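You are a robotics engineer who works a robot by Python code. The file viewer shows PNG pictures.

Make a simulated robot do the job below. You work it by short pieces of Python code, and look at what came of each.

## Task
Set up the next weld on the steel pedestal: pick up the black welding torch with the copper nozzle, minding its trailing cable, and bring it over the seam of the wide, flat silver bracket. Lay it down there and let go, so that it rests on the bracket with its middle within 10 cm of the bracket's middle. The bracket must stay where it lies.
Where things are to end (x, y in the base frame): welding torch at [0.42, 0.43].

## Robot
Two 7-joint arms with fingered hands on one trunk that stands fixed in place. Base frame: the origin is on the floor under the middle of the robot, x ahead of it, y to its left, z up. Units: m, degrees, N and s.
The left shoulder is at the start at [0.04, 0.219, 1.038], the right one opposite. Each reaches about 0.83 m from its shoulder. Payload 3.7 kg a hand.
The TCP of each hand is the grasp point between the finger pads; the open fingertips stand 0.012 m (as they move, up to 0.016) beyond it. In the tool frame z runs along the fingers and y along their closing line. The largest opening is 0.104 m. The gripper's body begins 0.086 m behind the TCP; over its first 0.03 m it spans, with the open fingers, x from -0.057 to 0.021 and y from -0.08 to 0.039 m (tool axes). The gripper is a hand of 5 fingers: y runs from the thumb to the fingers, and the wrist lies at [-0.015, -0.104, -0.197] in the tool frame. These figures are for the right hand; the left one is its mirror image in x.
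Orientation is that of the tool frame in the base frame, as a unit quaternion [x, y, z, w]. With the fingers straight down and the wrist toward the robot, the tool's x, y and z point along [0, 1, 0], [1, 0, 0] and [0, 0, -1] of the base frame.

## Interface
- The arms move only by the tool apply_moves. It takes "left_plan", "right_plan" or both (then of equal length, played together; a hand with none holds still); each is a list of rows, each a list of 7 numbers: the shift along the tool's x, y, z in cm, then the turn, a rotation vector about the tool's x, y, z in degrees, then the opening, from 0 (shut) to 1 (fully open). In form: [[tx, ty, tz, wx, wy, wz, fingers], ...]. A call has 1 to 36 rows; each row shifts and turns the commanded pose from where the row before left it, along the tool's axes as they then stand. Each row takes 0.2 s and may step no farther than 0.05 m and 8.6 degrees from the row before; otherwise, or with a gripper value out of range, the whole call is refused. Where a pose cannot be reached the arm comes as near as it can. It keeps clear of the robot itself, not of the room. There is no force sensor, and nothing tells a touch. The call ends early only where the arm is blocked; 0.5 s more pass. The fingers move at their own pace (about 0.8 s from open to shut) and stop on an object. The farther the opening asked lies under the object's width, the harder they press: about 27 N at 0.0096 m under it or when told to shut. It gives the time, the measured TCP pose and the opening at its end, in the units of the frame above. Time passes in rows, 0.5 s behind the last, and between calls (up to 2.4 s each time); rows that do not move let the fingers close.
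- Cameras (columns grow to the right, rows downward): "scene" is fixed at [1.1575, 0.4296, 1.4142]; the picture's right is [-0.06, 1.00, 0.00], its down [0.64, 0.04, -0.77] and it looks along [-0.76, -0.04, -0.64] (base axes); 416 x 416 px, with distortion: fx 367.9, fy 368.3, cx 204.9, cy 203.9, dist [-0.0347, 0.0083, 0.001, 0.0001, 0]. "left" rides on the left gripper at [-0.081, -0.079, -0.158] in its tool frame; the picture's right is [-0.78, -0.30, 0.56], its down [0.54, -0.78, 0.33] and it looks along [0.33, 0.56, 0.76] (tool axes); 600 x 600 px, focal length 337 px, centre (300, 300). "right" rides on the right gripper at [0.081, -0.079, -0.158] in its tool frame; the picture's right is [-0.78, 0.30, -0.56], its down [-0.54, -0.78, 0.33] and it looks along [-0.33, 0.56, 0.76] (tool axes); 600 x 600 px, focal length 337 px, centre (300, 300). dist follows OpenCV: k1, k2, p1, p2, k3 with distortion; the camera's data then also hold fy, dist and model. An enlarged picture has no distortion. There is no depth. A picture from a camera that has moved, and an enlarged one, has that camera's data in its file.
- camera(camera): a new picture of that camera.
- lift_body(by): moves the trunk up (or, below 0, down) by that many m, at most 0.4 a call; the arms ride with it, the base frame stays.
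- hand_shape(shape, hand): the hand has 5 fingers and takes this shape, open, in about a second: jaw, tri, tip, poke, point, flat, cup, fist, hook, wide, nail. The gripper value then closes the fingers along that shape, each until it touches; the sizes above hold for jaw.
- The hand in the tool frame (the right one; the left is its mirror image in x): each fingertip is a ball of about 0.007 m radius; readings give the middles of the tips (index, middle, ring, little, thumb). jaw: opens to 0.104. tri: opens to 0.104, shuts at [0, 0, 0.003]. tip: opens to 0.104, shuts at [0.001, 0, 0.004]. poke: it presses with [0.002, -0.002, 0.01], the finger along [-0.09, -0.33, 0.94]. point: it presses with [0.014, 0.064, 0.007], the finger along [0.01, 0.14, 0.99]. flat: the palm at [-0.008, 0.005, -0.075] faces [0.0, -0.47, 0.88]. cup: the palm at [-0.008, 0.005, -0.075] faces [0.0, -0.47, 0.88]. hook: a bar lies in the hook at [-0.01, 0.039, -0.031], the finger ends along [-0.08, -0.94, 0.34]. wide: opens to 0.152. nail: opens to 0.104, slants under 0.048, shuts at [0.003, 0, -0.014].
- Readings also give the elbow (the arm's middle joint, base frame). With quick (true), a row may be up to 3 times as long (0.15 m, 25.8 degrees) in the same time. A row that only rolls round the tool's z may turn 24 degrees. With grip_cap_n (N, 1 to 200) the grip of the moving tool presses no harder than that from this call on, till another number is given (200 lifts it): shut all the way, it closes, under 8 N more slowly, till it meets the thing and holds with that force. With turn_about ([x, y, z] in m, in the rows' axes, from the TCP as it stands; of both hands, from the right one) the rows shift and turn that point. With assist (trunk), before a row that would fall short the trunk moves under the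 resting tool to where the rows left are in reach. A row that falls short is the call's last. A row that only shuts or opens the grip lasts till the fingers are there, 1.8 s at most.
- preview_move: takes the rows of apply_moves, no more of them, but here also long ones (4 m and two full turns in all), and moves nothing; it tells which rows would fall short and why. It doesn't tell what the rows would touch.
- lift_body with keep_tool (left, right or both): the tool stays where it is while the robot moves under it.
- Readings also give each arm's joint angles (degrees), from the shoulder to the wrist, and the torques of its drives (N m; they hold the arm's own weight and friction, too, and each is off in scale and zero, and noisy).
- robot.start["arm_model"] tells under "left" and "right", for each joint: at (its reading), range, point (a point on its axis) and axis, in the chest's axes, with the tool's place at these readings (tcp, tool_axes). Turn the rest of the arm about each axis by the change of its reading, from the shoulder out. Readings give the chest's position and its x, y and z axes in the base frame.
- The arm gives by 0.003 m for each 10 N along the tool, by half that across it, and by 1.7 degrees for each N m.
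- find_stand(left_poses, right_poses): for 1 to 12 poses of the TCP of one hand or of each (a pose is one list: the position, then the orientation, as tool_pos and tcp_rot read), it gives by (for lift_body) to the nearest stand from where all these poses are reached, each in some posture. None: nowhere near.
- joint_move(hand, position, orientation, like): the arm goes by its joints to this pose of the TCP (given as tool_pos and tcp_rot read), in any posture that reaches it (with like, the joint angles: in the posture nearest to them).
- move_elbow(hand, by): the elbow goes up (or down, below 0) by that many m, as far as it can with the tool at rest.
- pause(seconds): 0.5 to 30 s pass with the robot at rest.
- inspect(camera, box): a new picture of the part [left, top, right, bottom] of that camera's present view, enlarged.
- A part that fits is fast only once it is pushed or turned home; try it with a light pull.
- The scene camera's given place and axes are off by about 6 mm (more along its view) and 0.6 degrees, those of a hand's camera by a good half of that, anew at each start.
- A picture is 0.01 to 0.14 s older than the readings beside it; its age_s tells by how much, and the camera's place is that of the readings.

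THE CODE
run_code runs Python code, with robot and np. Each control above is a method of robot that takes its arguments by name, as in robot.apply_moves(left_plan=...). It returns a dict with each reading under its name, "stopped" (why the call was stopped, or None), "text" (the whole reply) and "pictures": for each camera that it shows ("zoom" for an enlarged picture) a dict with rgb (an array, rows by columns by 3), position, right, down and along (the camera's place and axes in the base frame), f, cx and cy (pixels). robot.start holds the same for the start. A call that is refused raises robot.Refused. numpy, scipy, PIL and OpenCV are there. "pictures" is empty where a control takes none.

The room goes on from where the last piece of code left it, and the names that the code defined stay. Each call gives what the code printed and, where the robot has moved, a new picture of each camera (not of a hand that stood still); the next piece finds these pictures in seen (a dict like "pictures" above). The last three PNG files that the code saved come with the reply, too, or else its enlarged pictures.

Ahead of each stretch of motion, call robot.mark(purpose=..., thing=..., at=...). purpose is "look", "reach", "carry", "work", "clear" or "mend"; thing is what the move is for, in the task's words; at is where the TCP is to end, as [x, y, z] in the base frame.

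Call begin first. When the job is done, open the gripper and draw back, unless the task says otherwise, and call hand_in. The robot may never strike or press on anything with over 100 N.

Request:
begin()

```text
The code runs in /workdir/runs/start0.
time_s: 0.0
left_tool_pos: [0.3689, 0.4596, 0.9055]
left_tcp_rot: [0.708, 0.707, -0.001, 0.001]
left_grip_width: 0.1037
left_shape: jaw
left_fingertips: [[-0.0069, 0.0579, 0.0023], [0.0108, 0.059, 0.0044], [0.0276, 0.06, -0.0001], [0.0424, 0.0567, -0.0184], [0.0001, -0.0585, 0.0019]]
left_joint angles: [0.0, 62.0, 38.5, 118.9, 69.6, -98.8, 9.9]
left_joint torques: [5.29, 12.95, 4.81, 1.41, -0.15, 0.76, 0.03]
left_elbow: [0.0557, 0.5062, 0.9003]
right_tool_pos: [0.5382, 0.0677, 0.9799]
right_tcp_rot: [0.708, 0.706, -0.001, 0.0]
right_grip_width: 0.1035
right_shape: jaw
right_fingertips: [[0.006, 0.0578, 0.0035], [-0.0112, 0.0593, 0.0038], [-0.0286, 0.0591, 0.0005], [-0.0438, 0.0568, -0.0195], [-0.0003, -0.0598, 0.0018]]
right_joint angles: [110.0, 4.7, -90.5, 78.6, -106.3, 84.9, -105.2]
right_joint torques: [16.67, 2.35, 5.69, -1.54, -0.68, -0.23, 0.04]
right_elbow: [0.3389, -0.2249, 1.1461]
trunk travel left (down, up): [-0.275, 0.196]
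chest position: [0.0011, 0.0017, 1.0376]
chest axes: [[1.0, 0.0, -0.0011], [0.0, 1.0, -0.0023], [0.0011, 0.0023, 1.0]]
at 0 s; pictures: scene, right, left
```

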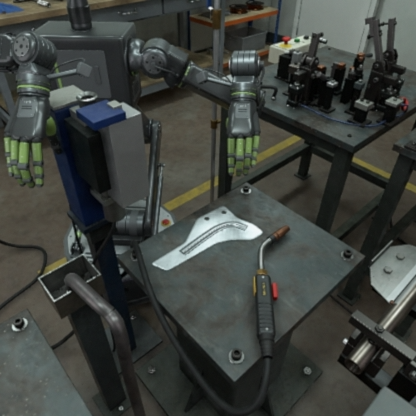

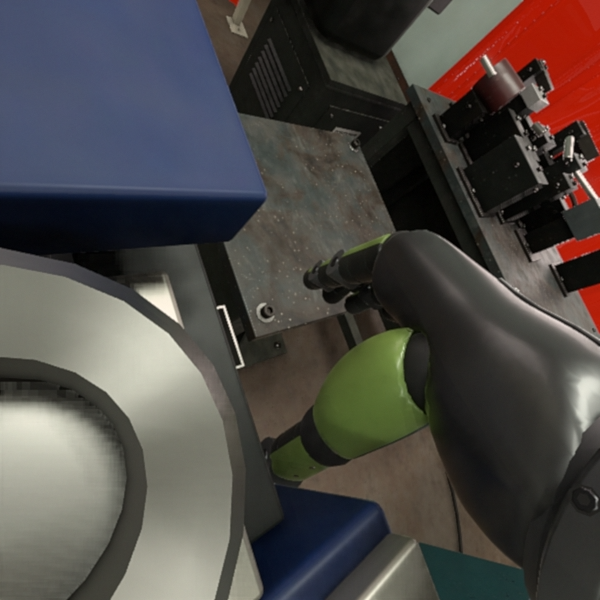

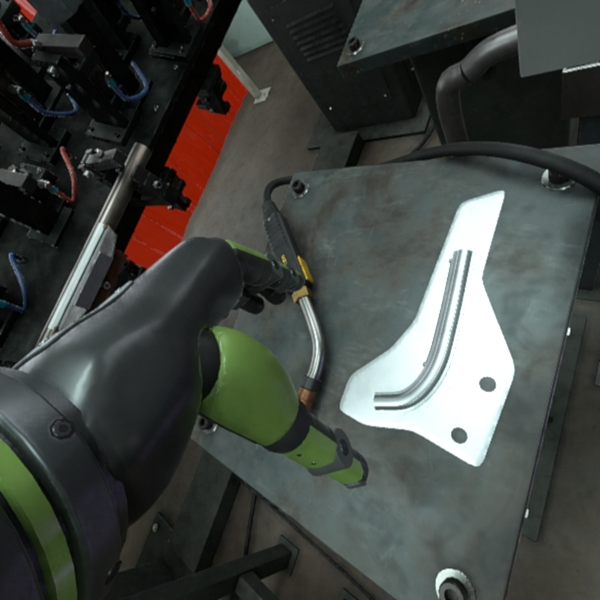

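```python
import json
from PIL import Image
s=robot.start
print(s.keys())
for k,v in s['pictures'].items():
    print(k,{a:b for a,b in v.items() if a!='rgb'})
print(s['arm_model'])
P0=s['pictures']
z1=robot.inspect(camera='scene',box=[130,170,380,420-4])
Image.fromarray(z1['pictures']['zoom']['rgb']).save('z1.png')
print({a:b for a,b in z1['pictures']['zoom'].items() if a!='rgb'}, z1['pictures']['zoom']['rgb'].shape)
Image.fromarray(P0['scene']['rgb']).resize((1248,1248),Image.LANCZOS).save('s0.png')
```

```text
dict_keys(['stopped', 'text', 'time_s', 'left_tool_pos', 'left_tcp_rot', 'left_grip_width', 'left_shape', 'left_fingertips', 'left_joint angles', 'left_joint torques', 'left_elbow', 'right_tool_pos', 'right_tcp_rot', 'right_grip_width', 'right_shape', 'right_fingertips', 'right_joint angles', 'right_joint torques', 'right_elbow', 'trunk travel left (down, up)', 'chest position', 'chest axes', 'pictures', 'arm_model'])
scene {'position': array([1.1575, 0.4296, 1.4142]), 'right': array([-0.0567,  0.9984,  0.    ]), 'down': array([ 0.6429,  0.0365, -0.765 ]), 'along': array([-0.7638, -0.0434, -0.644 ]), 'f': 367.9, 'cx': 204.9, 'cy': 203.9, 'fy': 368.3, 'dist': array([-0.0347,  0.0083,  0.001 ,  0.0001,  0.    ]), 'model': 'radial', 'age_s': 0.049}
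right {'position': array([0.4616, 0.1498, 1.1378]), 'right': array([ 0.2963, -0.7764,  0.5562]), 'down': array([-0.7774, -0.5344, -0.3319]), 'along': array([ 0.5549, -0.334 , -0.7619]), 'f': 337.0, 'cx': 300.0, 'cy': 300.0, 'age_s': 0.044}
left {'position': array([0.2906, 0.3789, 1.0633]), 'right': array([-0.2964, -0.7771, -0.5552]), 'down': array([-0.7782,  0.5336, -0.3313]), 'along': array([ 0.5537,  0.3338, -0.7629]), 'f': 337.0, 'cx': 300.0, 'cy': 300.0, 'age_s': 0.04}
{'left': {'at': [-0.03, 61.95, 38.49, 118.93, 69.56, -98.8, 9.9], 'range': [[-66.0, 170.0], [-23.0, 147.0], [-147.0, 147.0], [2.0, 144.0], [-164.0, 164.0], [-115.0, 115.0], [-172.0, 172.0]], 'point': [[0.0389, 0.1482, 0.001], [0.0389, 0.2168, 0.0011], [0.0389, 0.3008, -0.0434], [0.0546, 0.5029, -0.1364], [0.1264, 0.505, -0.0729], [0.2627, 0.4706, 0.0681], [0.2958, 0.4708, 0.0242]], 'axis': [[0.0, -1.0, -0.0023], [1.0, 0.0, 0.0006], [-0.0003, -0.8836, 0.4682], [0.6227, -0.3665, -0.6913], [-0.6846, 0.1725, -0.7082], [-0.1374, -0.9847, -0.107], [-0.6026, -0.0026, 0.798]], 'slides': [False, False, False, False, False, False, False], 'tcp': [0.3673, 0.4563, -0.1291], 'tool_axes': [[0.0002, 1.0, 0.0035], [1.0, -0.0002, 0.001], [0.001, 0.0035, -1.0]]}, 'right': {'at': [109.99, 4.74, -90.49, 78.64, -106.27, 84.86, -105.2], 'range': [[-66.0, 170.0], [-23.0, 147.0], [-147.0, 147.0], [2.0, 144.0], [-164.0, 164.0], [-115.0, 115.0], [-172.0, 172.0]], 'point': [[0.0389, -0.153, 0.0003], [0.0389, -0.2215, 0.0001], [0.128, -0.2295, 0.0326], [0.3375, -0.228, 0.1089], [0.3802, -0.1436, 0.1239], [0.4326, 0.0477, 0.1417], [0.4657, 0.0478, 0.0978]], 'axis': [[0.0, -1.0, -0.0023], [0.3429, 0.0022, -0.9394], [0.9362, -0.0834, 0.3415], [-0.3422, 0.0063, 0.9396], [0.2632, 0.9606, 0.0894], [-0.77, 0.2651, -0.5804], [0.6024, 0.0025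, -0.7982]], 'slides': [False, False, False, False, False, False, False], 'tcp': [0.5372, 0.0633, -0.0554], 'tool_axes': [[0.0009, 1.0, 0.0038], [1.0, -0.0009, 0.0008], [0.0008, 0.0038, -1.0]]}}
{'position': array([1.1575, 0.4296, 1.4142]), 'right': array([-0.0567,  0.9984,  0.    ]), 'down': array([ 0.6429,  0.0365, -0.765 ]), 'along': array([-0.7638, -0.0434, -0.644 ]), 'f': 603.4, 'cx': 124.1, 'cy': 60.4, 'age_s': 0.049} (416, 416, 3)
at 0 s; pictures: z1.png, s0.png
```

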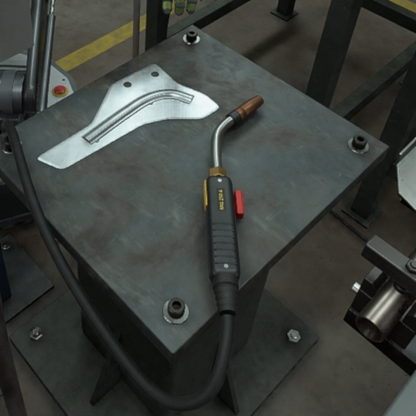

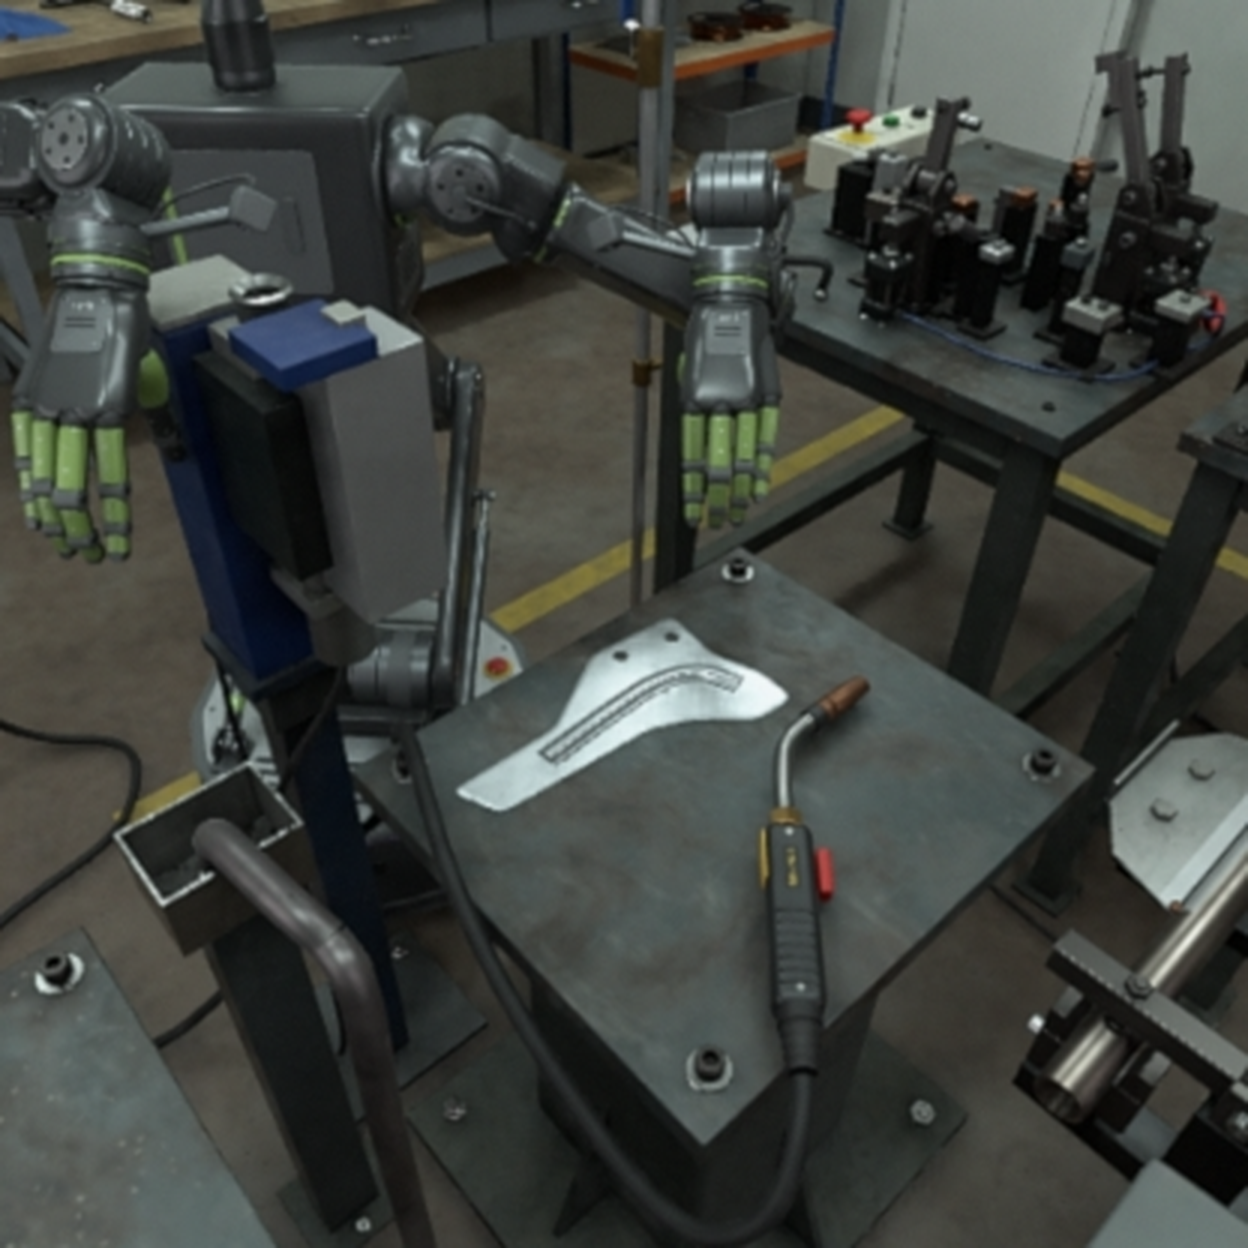

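```python
Z={}
def zoom(name,cam,box,up=2):
    r=robot.inspect(camera=cam,box=box)['pictures']['zoom']
    Z[name]=r
    im=Image.fromarray(r['rgb']); 
    im=im.resize((im.width*up,im.height*up),Image.LANCZOS); im.save(name+'.png')
    print(name,r['rgb'].shape,r['f'],r['cx'],r['cy'])
    return r
zoom('a','scene',[200,210,370,380])
zoom('b','scene',[125,170,285,330])
zoom('c','left',[230,130,600,500])
```

```text
a (416, 416, 3) 889.2 11.8 -14.6
b (416, 416, 3) 951.9 207.7 88.1
c (600, 600, 3) 546.5 113.5 275.7
at 0 s; pictures: a.png, b.png, c.png
```

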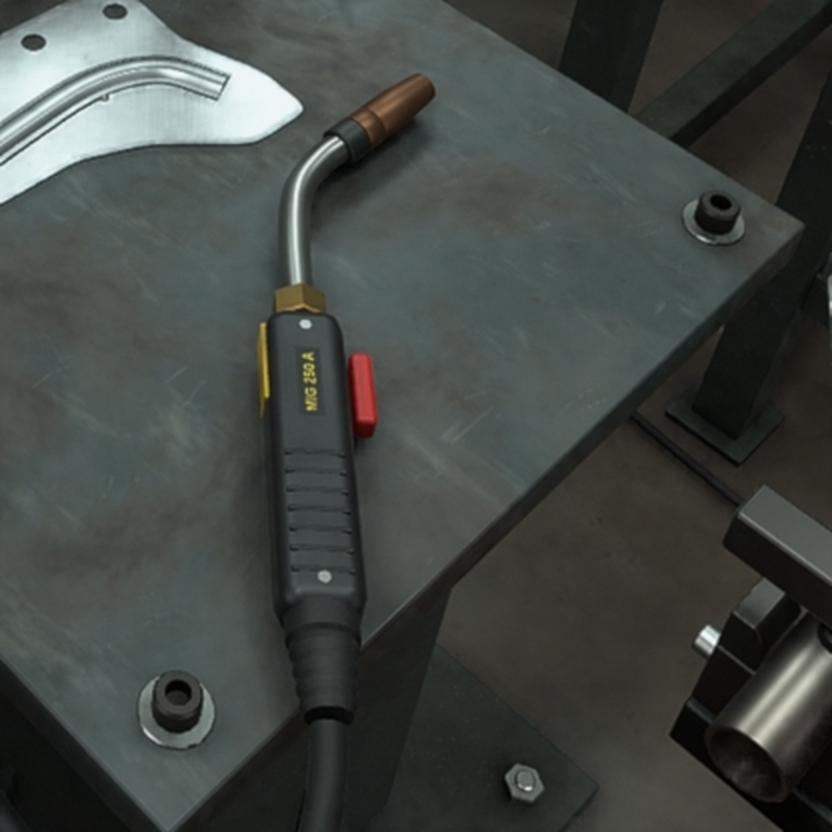

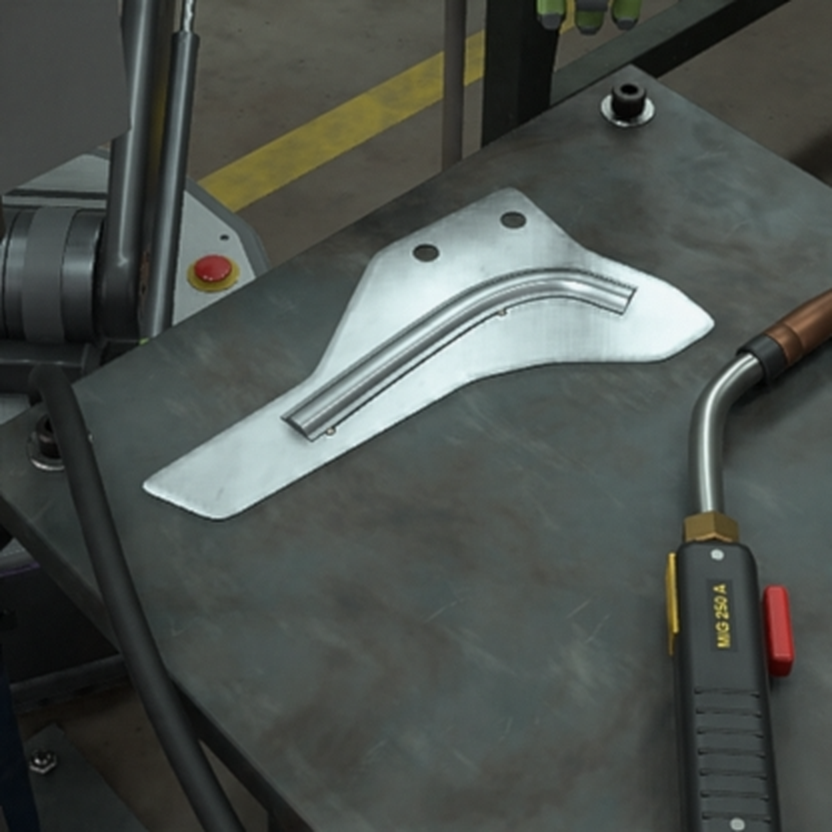

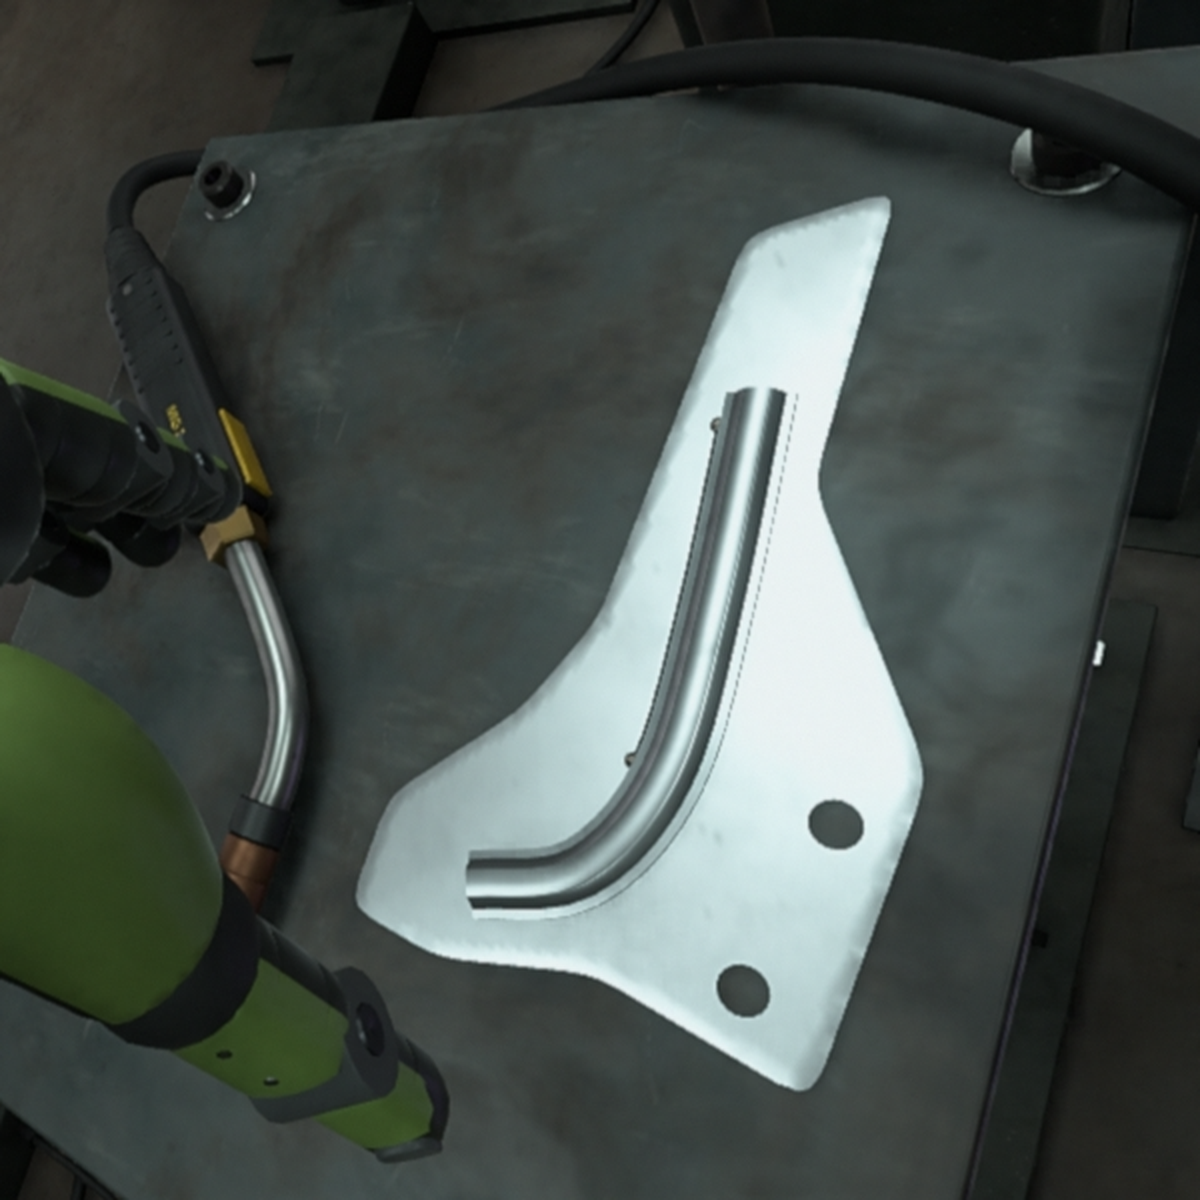

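```python
np.set_printoptions(precision=4,suppress=True)
def ray(c,u,v,up=2):
    u=(u+.5)/up-.5; v=(v+.5)/up-.5
    d=c['along']+c['right']*(u-c['cx'])/c['f']+c['down']*(v-c['cy'])/c.get('fy',c['f'])
    return np.array(c['position']),d/np.linalg.norm(d)
def tri(*rs):
    A=np.zeros((3,3));b=np.zeros(3)
    for p,d in rs:
        M=np.eye(3)-np.outer(d,d);A+=M;b+=M@p
    x=np.linalg.solve(A,b)
    return x,[round(float(np.linalg.norm(np.cross(x-p,d))),4) for p,d in rs]
def onz(r,z):
    p,d=r; return p+d*(z-p[2])/d[2]
a,b,c=Z['a'],Z['b'],Z['c']
pairs={'hole1':(ray(b,426,253),ray(c,836,824)),
'hole2':(ray(b,513,220),ray(c,743,990)),
'tipL':(ray(b,143,486),ray(c,888,199)),
'tipR':(ray(b,714,324),ray(c,357,900)),
'top':(ray(b,510,188),ray(c,808,1090)),
'tack1':(ray(b,331,431),ray(c,715,425)),
'tack2':(ray(b,502,313),ray(c,631,760)),
'boltfront_top':(ray(a,177,692),ray(c,213,180)),
'screw_rear':(ray(a,324,576),ray(c,127,288)),
'nut':(ray(a,299,285),ray(c,238,543)),
'collar':(ray(a,338,143),ray(c,265,806)),
'corner':(ray(a,170,829),ray(c,211,139)),
'yellow_front':(ray(a,263,324),ray(c,268,495)),
'yellow_rear':(ray(a,263,415),ray(c,224,409)),
}
for k,v in pairs.items(): print(k,*tri(*v))
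```

```text
hole1 [0.3552 0.39   0.6811] [0.0002, 0.0002]
hole2 [0.3242 0.4388 0.6814] [0.0001, 0.0001]
tipL [0.5339 0.2579 0.6781] [0.0013, 0.0013]
tipR [0.402  0.5496 0.6787] [0.0011, 0.0011]
top [0.2947 0.4365 0.6806] [0.0, 0.0]
tack1 [0.4927 0.3486 0.6796] [0.0008, 0.0008]
tack2 [0.4007 0.4342 0.68  ] [0.0, 0.0]
boltfront_top [0.7707 0.4735 0.6881] [0.0003, 0.0003]
screw_rear [0.724  0.5359 0.7072] [0.0011, 0.0011]
nut [0.5547 0.5344 0.7006] [0.0028, 0.0028]
collar [0.4458 0.5649 0.6956] [0.0013, 0.0013]
corner [0.8215 0.4697 0.6713] [0.0011, 0.0011]
yellow_front [0.5736 0.516  0.6916] [0.0025, 0.0025]
yellow_rear [0.6294 0.5162 0.6928] [0.0003, 0.0003]
at 0 s; pictures: none, as the robot has not moved
```

```python
import cv2
def proj(c,X):
    X=np.asarray(X,float)-np.array(c['position'])
    x=X@c['right']/(X@c['along']); y=X@c['down']/(X@c['along'])
    if 'dist' in c:
        k1,k2,p1,p2,k3=c['dist']; r2=x*x+y*y; f=1+k1*r2+k2*r2*r2
        x,y=x*f+2*p1*x*y+p2*(r2+2*x*x), y*f+p1*(r2+2*y*y)+2*p2*x*y
    return np.stack([c['cx']+c['f']*x,c['cy']+c.get('fy',c['f'])*y],-1)
def top(c,z,x0=0.2,x1=0.95,y0=0.1,y1=0.85,res=0.00065,grid=True):
    # rows: x increasing downward; cols: y increasing rightward
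    xs=np.arange(x0,x1,res); ys=np.arange(y0,y1,res)
    X,Y=np.meshgrid(xs,ys,indexing='ij')
    uv=proj(c,np.stack([X,Y,np.full_like(X,z)],-1)).astype(np.float32)
    im=cv2.remap(c['rgb'],uv[...,0],uv[...,1],cv2.INTER_CUBIC)
    im=np.ascontiguousarray((255*(im/255.)**0.75).astype(np.uint8))
    if grid:
        for x in np.arange(np.ceil(x0*20)/20,x1,0.05):
            r=int(round((x-x0)/res)); cv2.line(im,(0,r),(im.shape[1],r),(0,160,255),1); cv2.putText(im,'%.2f'%x,(2,r-2),0,0.45,(255,255,0),1)
        for y in np.arange(np.ceil(y0*20)/20,y1,0.05):
            r=int(round((y-y0)/res)); cv2.line(im,(r,0),(r,im.shape[0]),(0,160,255),1); cv2.putText(im,'%.2f'%y,(r+2,12),0,0.45,(255,255,0),1)
    return im
Z['w']=z1['pictures']['zoom']
Image.fromarray(top(Z['w'],0.679)).save('t1.png')
Image.fromarray(top(Z['a'],0.695,0.35,0.85,0.35,0.7,0.0005)).save('t2.png')
zoom('d','scene',[0,60,220,280],3)
```

```text
d (416, 416, 3) 685.4 387.7 272.6
at 0 s; pictures: t1.png, t2.png, d.png
```

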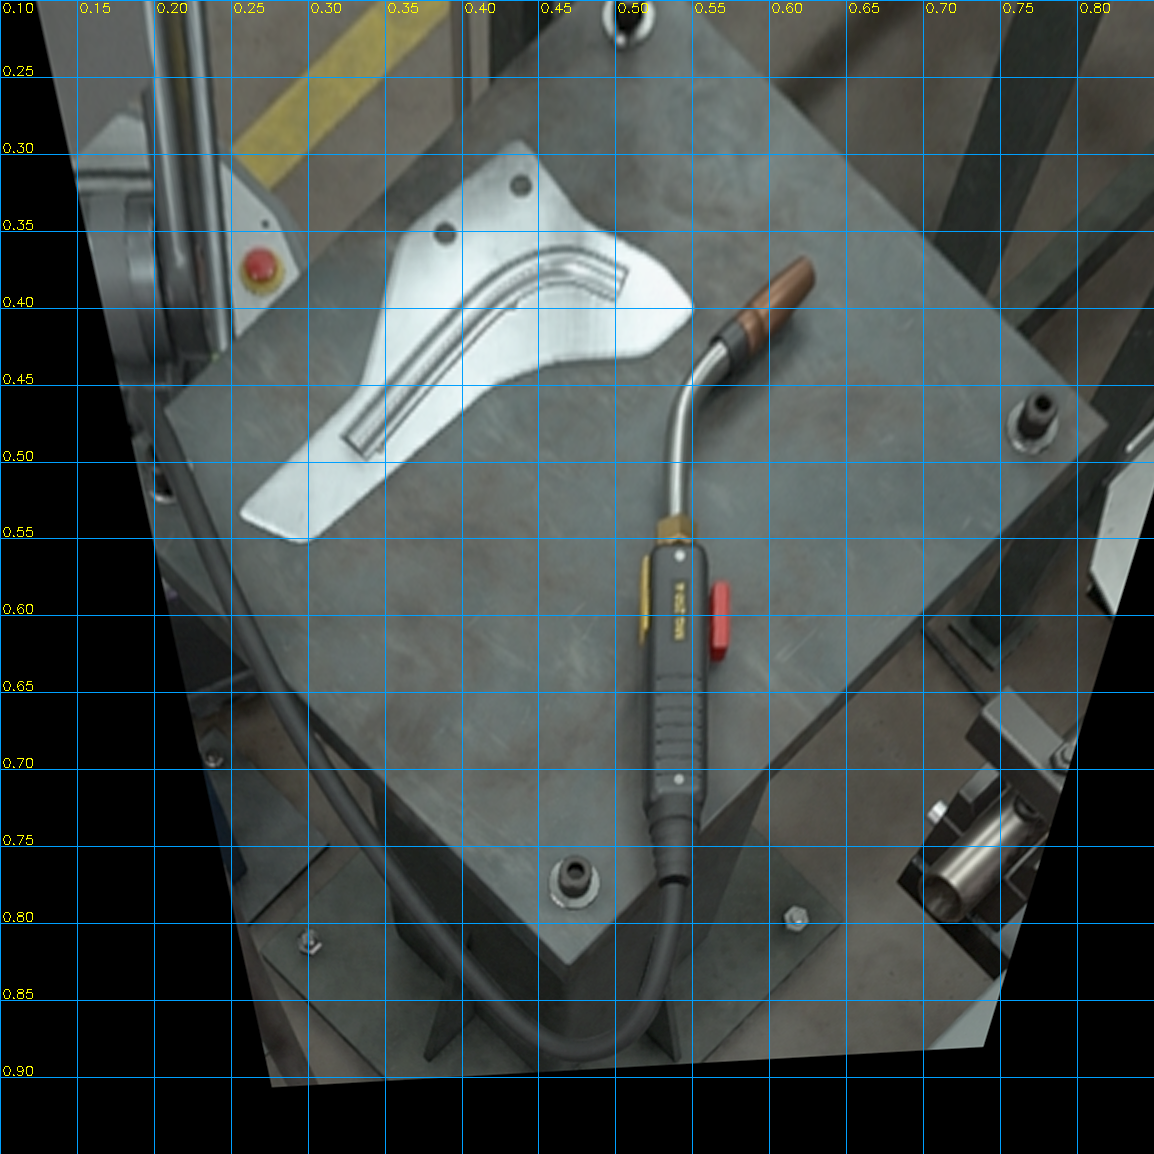

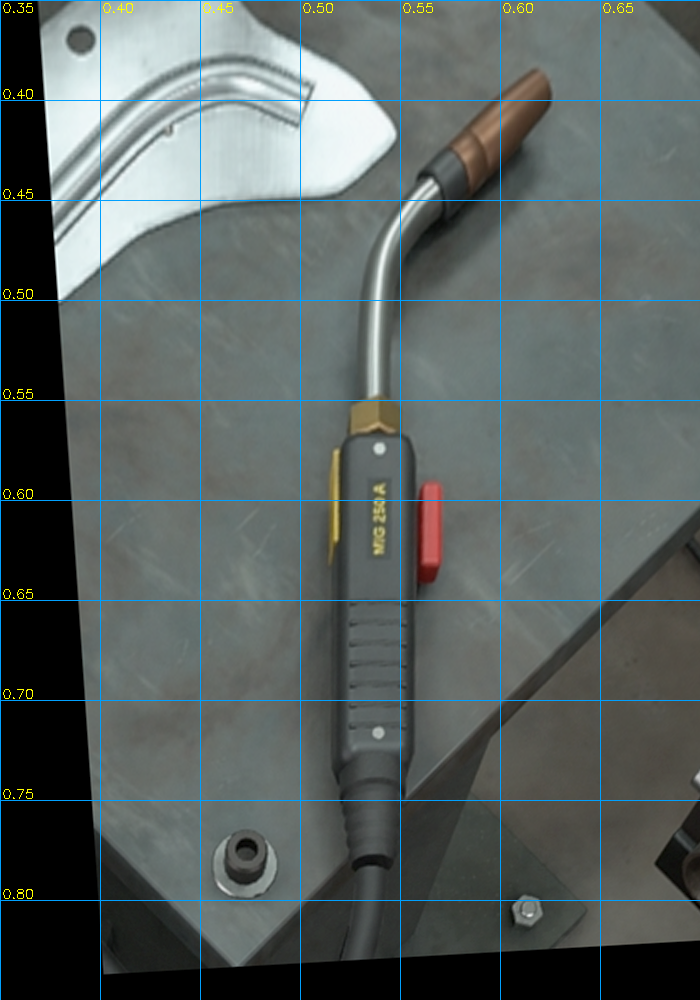

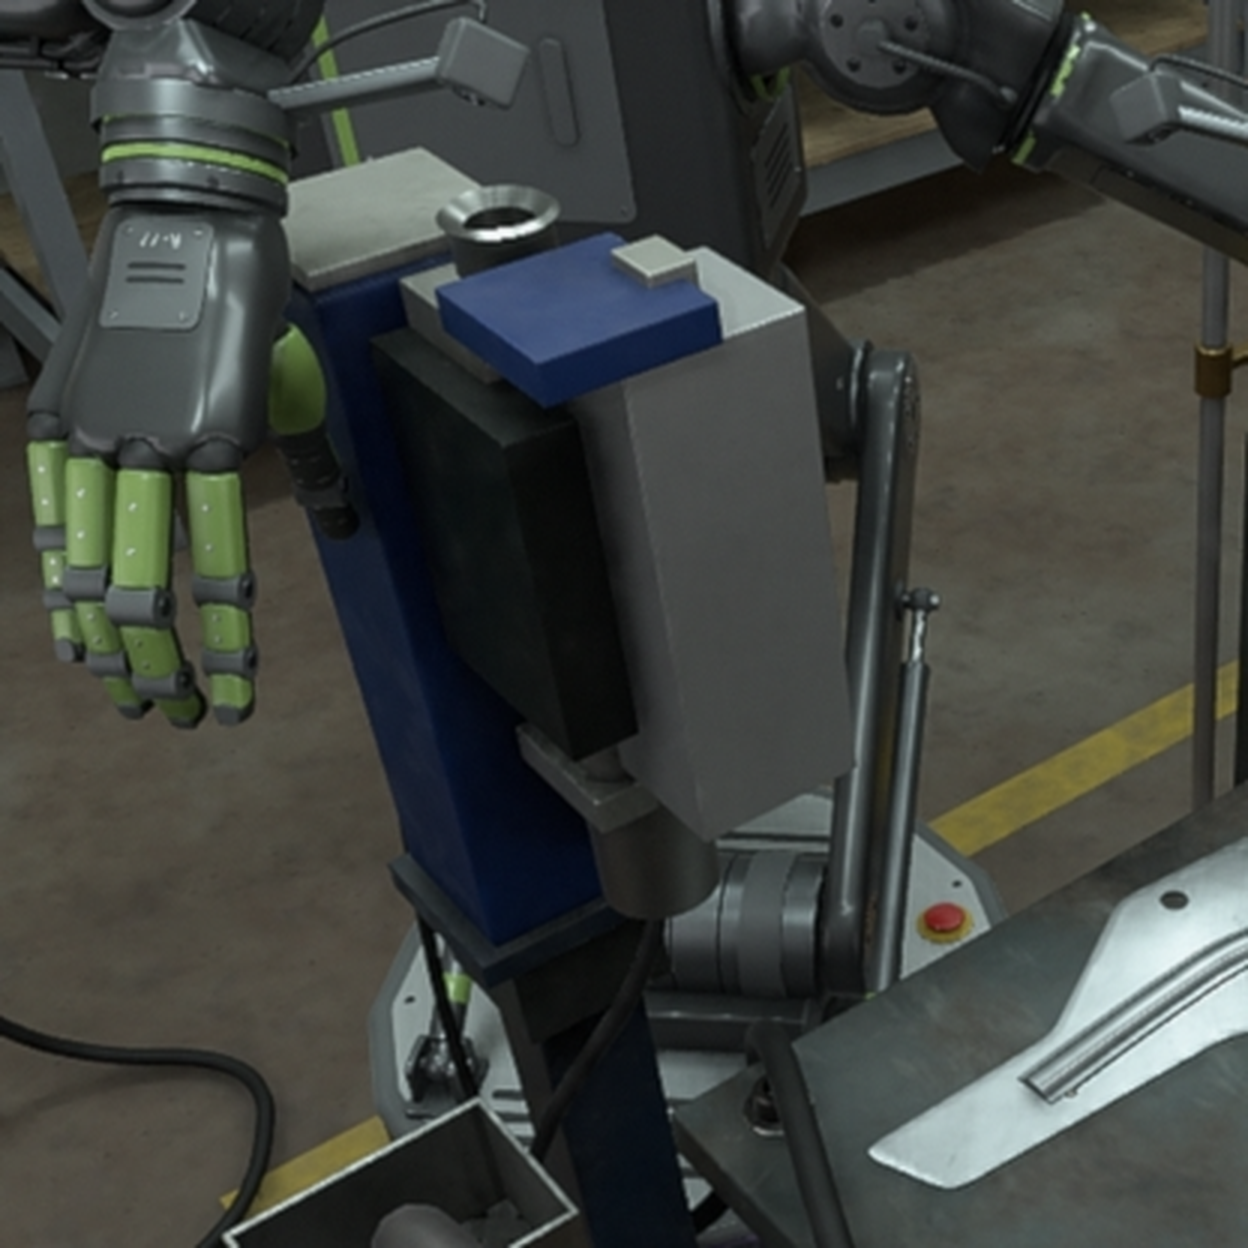

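```python
def zoomg(name,cam,box,up=2,g=0.6):
    r=robot.inspect(camera=cam,box=box)['pictures']['zoom']
    Z[name]=r
    im=Image.fromarray((255*(r['rgb']/255.)**g).astype(np.uint8))
    im=im.resize((im.width*up,im.height*up),Image.LANCZOS); im.save(name+'.png')
    return r
zoomg('e','scene',[90,216,290,416],3)
zoomg('f','left',[240,160,360,280],2)
zoomg('g','left',[380,60,600,280],2)
```

```text
at 0 s; pictures: e.png, f.png, g.png
```

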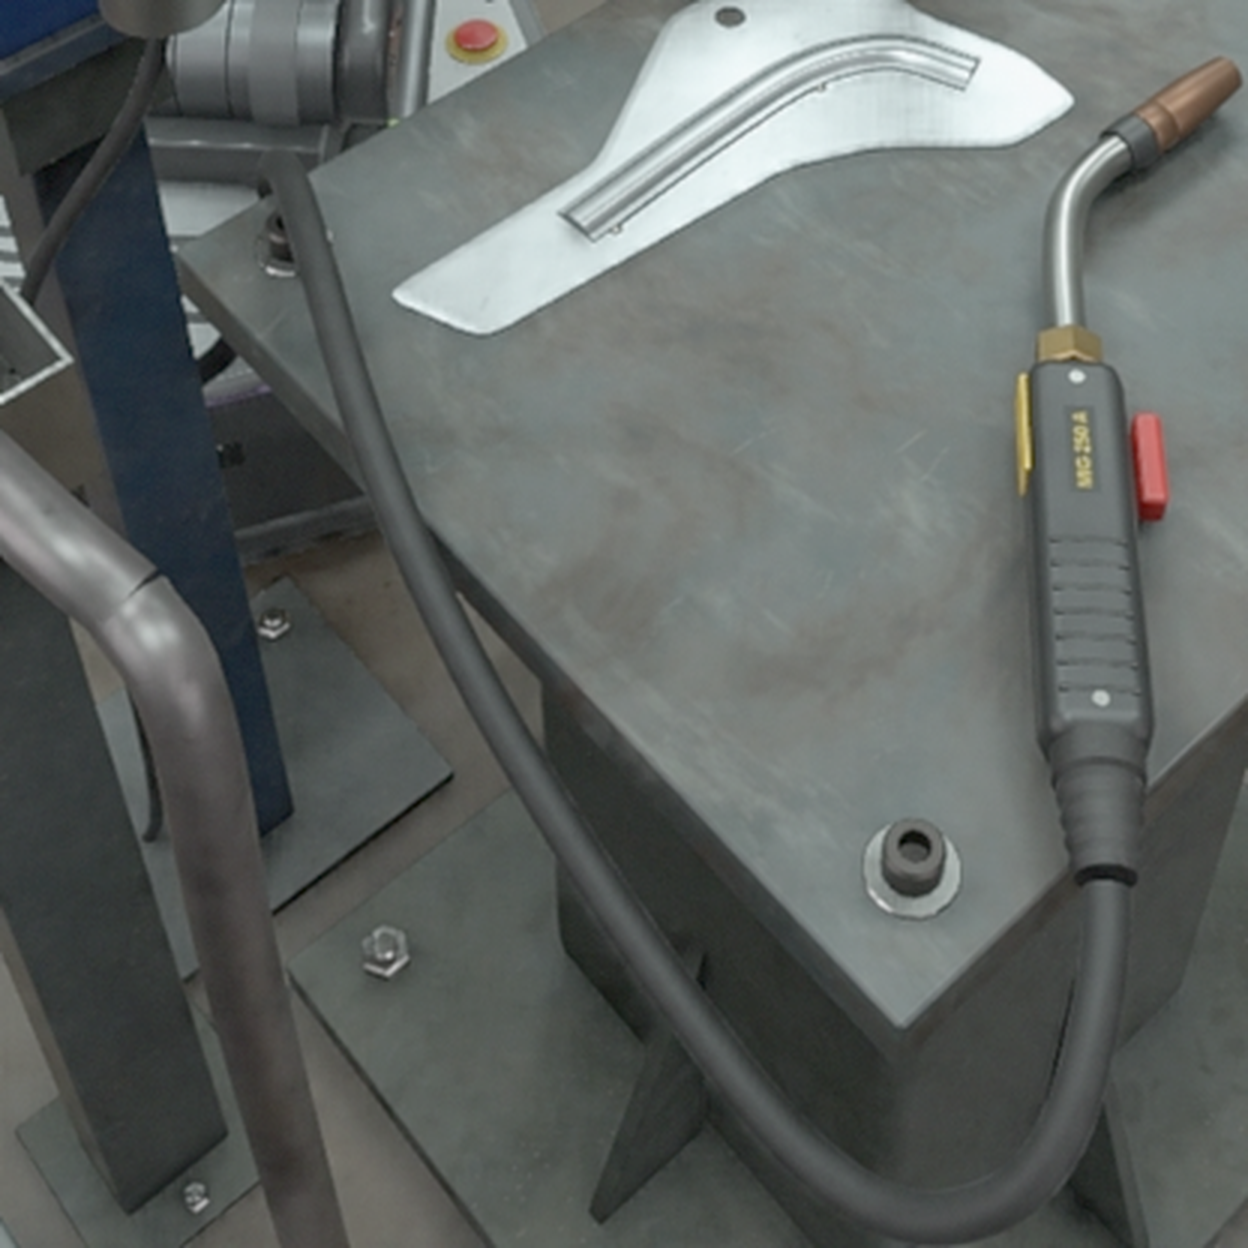

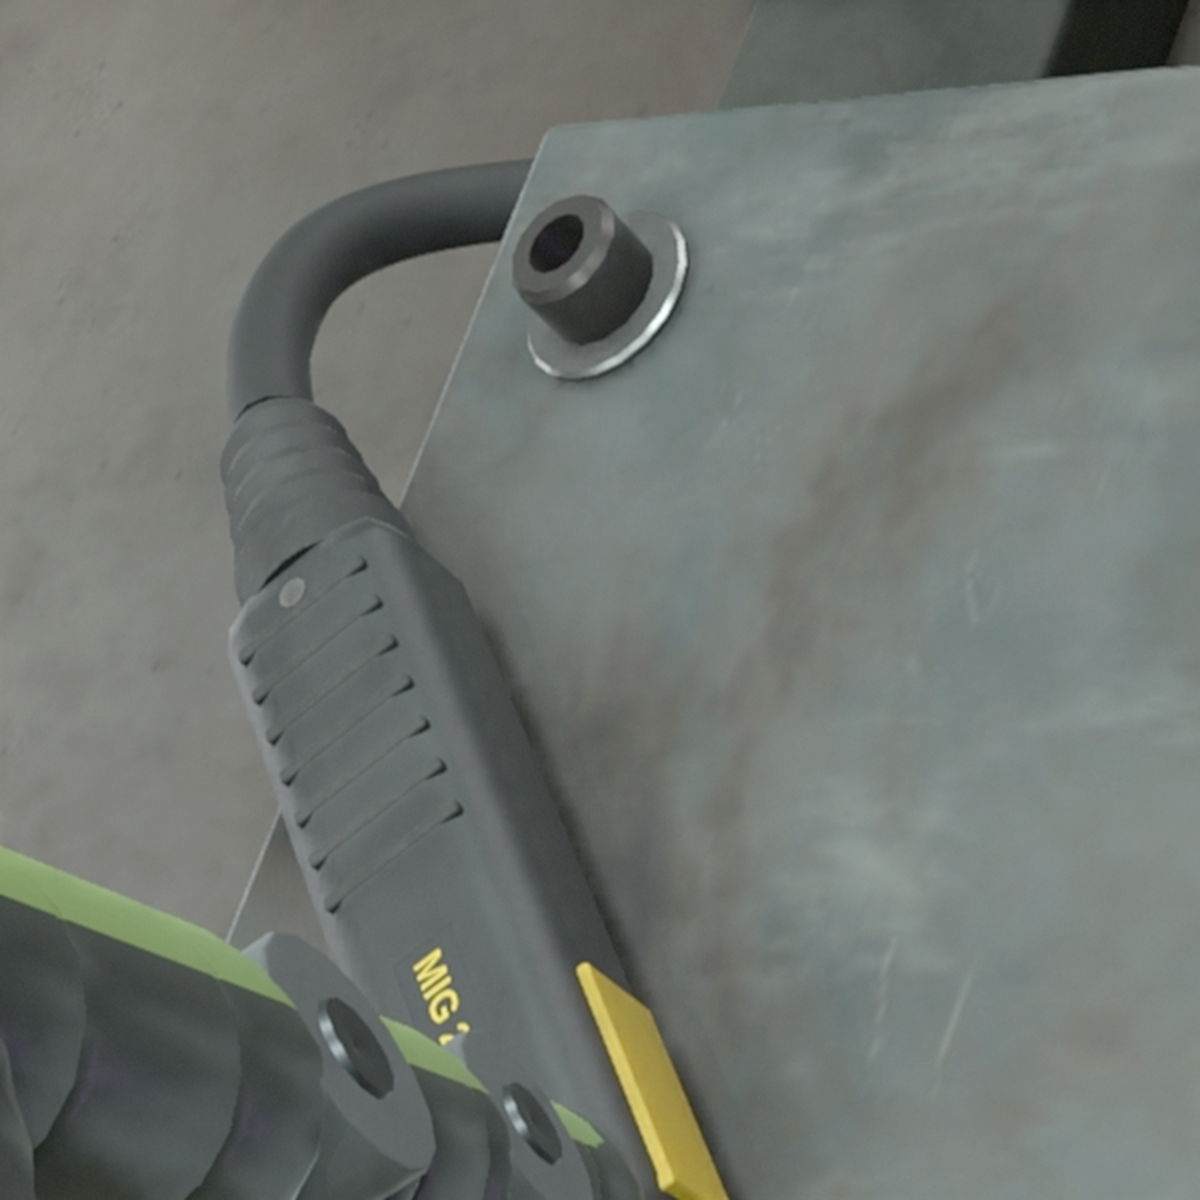

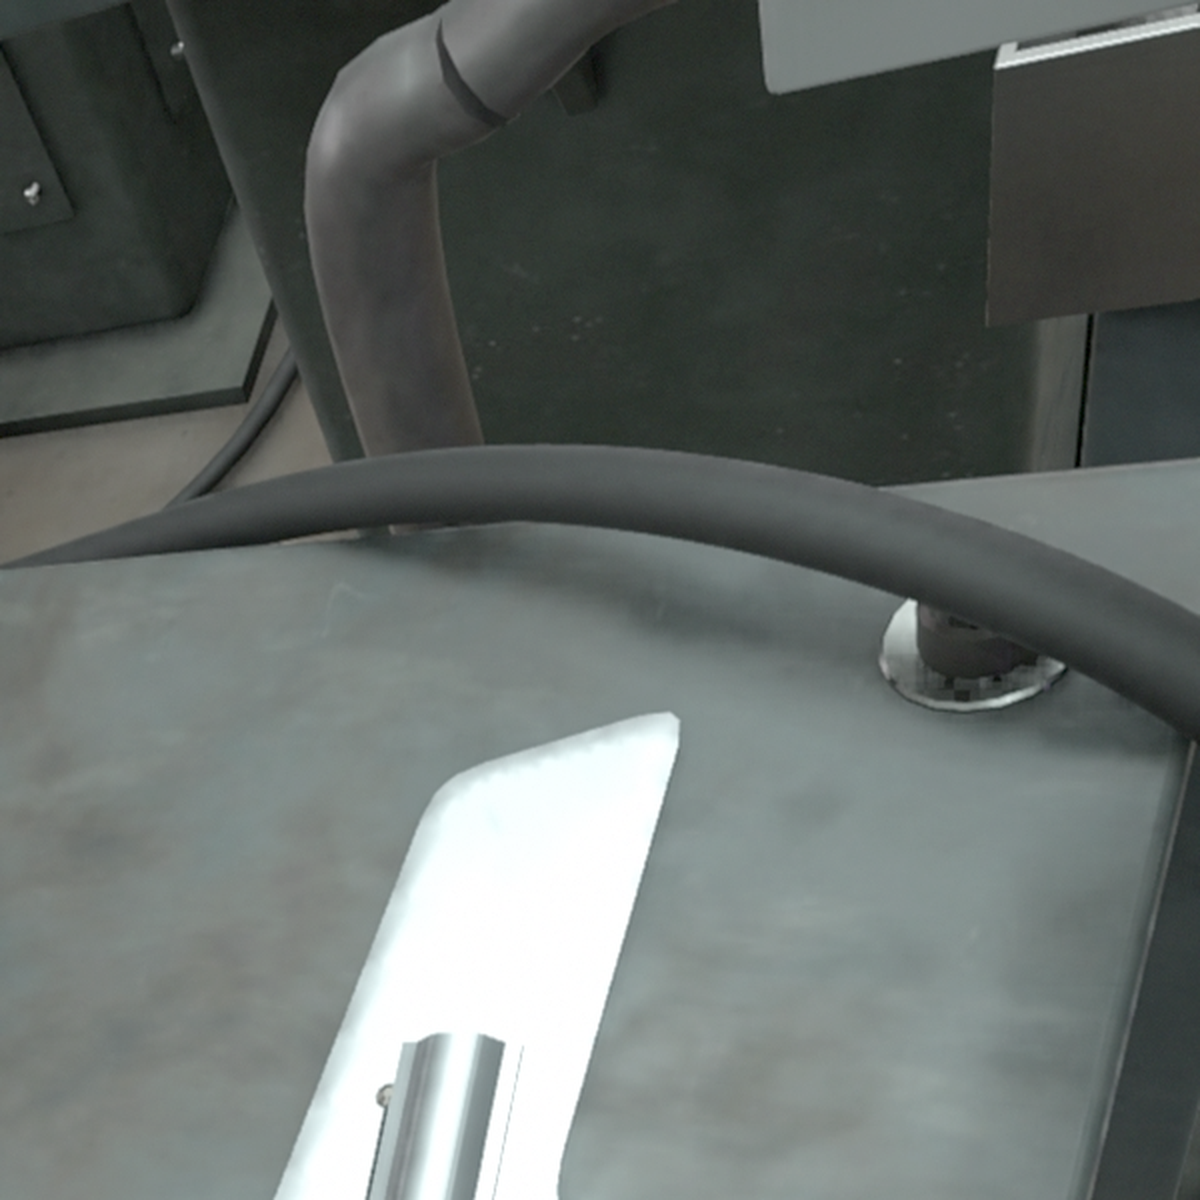

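```python
e,f,g=Z['e'],Z['f'],Z['g']
cs=np.array([(1107,880),(1104,960),(1092,1060),(1068,1140),(1015,1198),(940,1216),(860,1195),(780,1135),(700,1040),(620,925),(545,810),(470,680),(410,550),(365,430),(330,320),(300,220),(280,170)],float)
from scipy.interpolate import splprep,splev
tck,_=splprep(cs.T,s=0); CS=np.array(splev(np.linspace(0,1,400),tck)).T
RS=[ray(e,u,v,3) for u,v in CS]
def match(r,lo=0,hi=400):
    out=[]
    es=[tri(r,q) for q in RS[lo:hi]]
    er=np.array([x[1][0] for x in es])
    for i in range(len(er)):
        if er[i]<0.002 and (i==0 or er[i]<=er[i-1]) and (i==len(er)-1 or er[i]<er[i+1]): out.append((i+lo,es[i][0],er[i]))
    return out
for u,v in [(270,400),(272,330),(320,255),(400,215),(510,200)]: print('f',u,v,match(ray(f,u,v)))
for u,v in [(180,530),(350,497),(550,485),(750,510),(950,565),(1190,675)]: print('g',u,v,match(ray(g,u,v)))
print('bolt',tri(ray(a,177,692),ray(f,556,243)),tri(ray(a,177,712),ray(f,608,296)))
print('screw',tri(ray(a,324,576),ray(f,291,593)))
print('corner',tri(ray(e,902,1028,3),ray(f,550,127)))
print('yel rear top',tri(ray(e,1028,468,3),ray(f,584,965)))
print('yel rear bottom',tri(ray(e,1021,496,3),ray(f,650,1012)))
d=Z['d']
print('grey box bottom corner',tri(ray(d,853,770,3),ray(g,772,93)), tri(ray(d,708,840,3),ray(g,772,93)))
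print('groove first',tri(ray(e,1052,541,3),ray(f,460,808)),tri(ray(e,1121,541,3),ray(f,333,905)))
print('groove last',tri(ray(e,1062,690,3),ray(f,363,562)),tri(ray(e,1139,690,3),ray(f,246,657)))
```

```text
f 270 400 [(15, array([0.798 , 0.5357, 0.6829]), np.float64(0.0))]
f 272 330 [(34, array([0.8216, 0.5324, 0.6771]), np.float64(0.0001))]
f 320 255 [(61, array([0.8502, 0.5231, 0.6622]), np.float64(0.0001))]
f 400 215 [(78, array([0.8623, 0.5092, 0.6484]), np.float64(0.0002))]
f 510 200 [(93, array([0.8641, 0.4915, 0.6326]), np.float64(0.0001))]
g 180 530 [(281, array([0.6839, 0.302 , 0.6579]), np.float64(0.0002))]
g 350 497 [(317, array([0.6374, 0.2733, 0.6792]), np.float64(0.0002))]
g 550 485 [(348, array([0.5907, 0.249 , 0.6952]), np.float64(0.0002))]
g 750 510 [(371, array([0.5494, 0.2311, 0.7027]), np.float64(0.0002))]
g 950 565 [(385, array([0.5151, 0.2162, 0.6989]), np.float64(0.0002))]
g 1190 675 [(396, array([0.4769, 0.1999, 0.6843]), np.float64(0.0002))]
bolt (array([0.7714, 0.4729, 0.6892]), [0.0002, 0.0002]) (array([0.7719, 0.4733, 0.6729]), [0.0007, 0.0007])
screw (array([0.7235, 0.5362, 0.7065]), [0.0009, 0.0009])
corner (array([0.8232, 0.4694, 0.67  ]), [0.0006, 0.0006])
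yel rear top (array([0.6233, 0.5164, 0.6994]), [0.0011, 0.0011])
yel rear bottom (array([0.6233, 0.5156, 0.6818]), [0.0008, 0.0008])
grey box bottom corner (array([0.4824, 0.2604, 0.8646]), [0.0023, 0.0023]) (array([0.5144, 0.2213, 0.8392]), [0.0233, 0.0233])
groove first (array([0.6598, 0.523 , 0.7054]), [0.001, 0.001]) (array([0.659 , 0.5485, 0.7064]), [0.0007, 0.0007])
groove last (array([0.7202, 0.5231, 0.7048]), [0.0011, 0.0011]) (array([0.7194, 0.5492, 0.7056]), [0.0015, 0.0015])
at 0 s; pictures: none, as the robot has not moved
```

```python
from scipy.spatial.transform import Rotation as Rot, Slerp
p=np.array([0.4824,0.2604,0.8646])
r=ray(d,803,305,3)
x,er=tri(r,(p,np.array([0,0,1.]))); print('top corner',x,er)
zt=x[2]
for n,uv in dict(farR=(707,247),blueR=(720,340),bluefront=(540,365),blueleft=(437,288),bluefar=(610,233),cap1=(420,148),cap2=(300,278)).items(): print(n,onz(ray(d,*uv,3),zt),onz(ray(d,*uv,3),zt+0.02))
print('bottom front',onz(ray(d,708,840,3),p[2]))
R0=P0['right']
print('blue corner',[ (uv,tri(ray(d,*uv,3),ray(R0,265,196,1))) for uv in [(540,365),(437,288)]])
print('trigger',[onz(ray(a,*uv),0.699) for uv in [(352,355),(370,355),(358,428),(377,428)]])
print('back bolt',tri(ray(b,628,108),ray(P0['left'],455,590,1)))
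print('corners',[onz(ray(Z['w'],*uv,1),0.675) for uv in [(191,22),(389,147),(172,352)]], onz(ray(e,175,252,3),0.675))
def Rg(yaw,t):
    # tool y along +Y (rotated by yaw), z down tilted forward by t
    t=np.radians(t)
    z=np.array([np.sin(t),0,-np.cos(t)]);y=np.array([0,1.,0]);x=np.cross(y,z)
    return Rot.from_euler('z',yaw,degrees=True)*Rot.from_matrix(np.c_[x,y,z])
for t in (10,15,20,25,30,35):
  for gx in (0.675,0.70):
    r=robot.find_stand(left_poses=[[gx,0.537,0.695,*Rg(0,t).as_quat()],[gx,0.537,0.80,*Rg(0,t).as_quat()],[0.5,0.40,0.70,*Rg(-20,t).as_quat()]])
    print(t,gx,r['text'])
zoomg('h','left',[400,0,600,200],2)
```

```text
top corner [0.4823 0.2609 1.0798] [0.0005, 0.0005]
farR [0.4364 0.216  1.0798] [0.4795 0.2287 1.0998]
blueR [0.5105 0.2376 1.0798] [0.5492 0.249  1.0998]
bluefront [0.5322 0.1801 1.0798] [0.5696 0.195  1.0998]
blueleft [0.4762 0.1256 1.0798] [0.5169 0.1438 1.0998]
bluefar [0.4262 0.1762 1.0798] [0.4699 0.1914 1.0998]
cap1 [0.3495 0.0764 1.0798] [0.3978 0.0975 1.0998]
cap2 [0.4709 0.0727 1.0798] [0.512  0.094  1.0998]
bottom front [0.5297 0.2066 0.8646]
blue corner [((540, 365), (array([0.5185, 0.1581, 1.076 ]), [0.0165, 0.0165])), ((437, 288), (array([0.5085, 0.1424, 1.0951]), [0.0023, 0.0023]))]
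trigger [array([0.5957, 0.5609, 0.699 ]), array([0.5952, 0.5699, 0.699 ]), array([0.639 , 0.5602, 0.699 ]), array([0.6385, 0.5692, 0.699 ])]
back bolt (array([0.2166, 0.5074, 0.6825]), [0.0012, 0.0012])
corners [array([0.1505, 0.5103, 0.675 ]), array([0.4746, 0.822 , 0.675 ]), array([0.8238, 0.4686, 0.675 ])] [0.5121 0.1576 0.675 ]
10 0.675 by: None
10 0.7 by: None
15 0.675 by: None
15 0.7 by: None
20 0.675 by: None
20 0.7 by: None
25 0.675 by: None
25 0.7 by: None
30 0.675 by: -0.1
30 0.7 by: None
35 0.675 by: -0.1
35 0.7 by: None
at 0 s; pictures: scene, h.png
```

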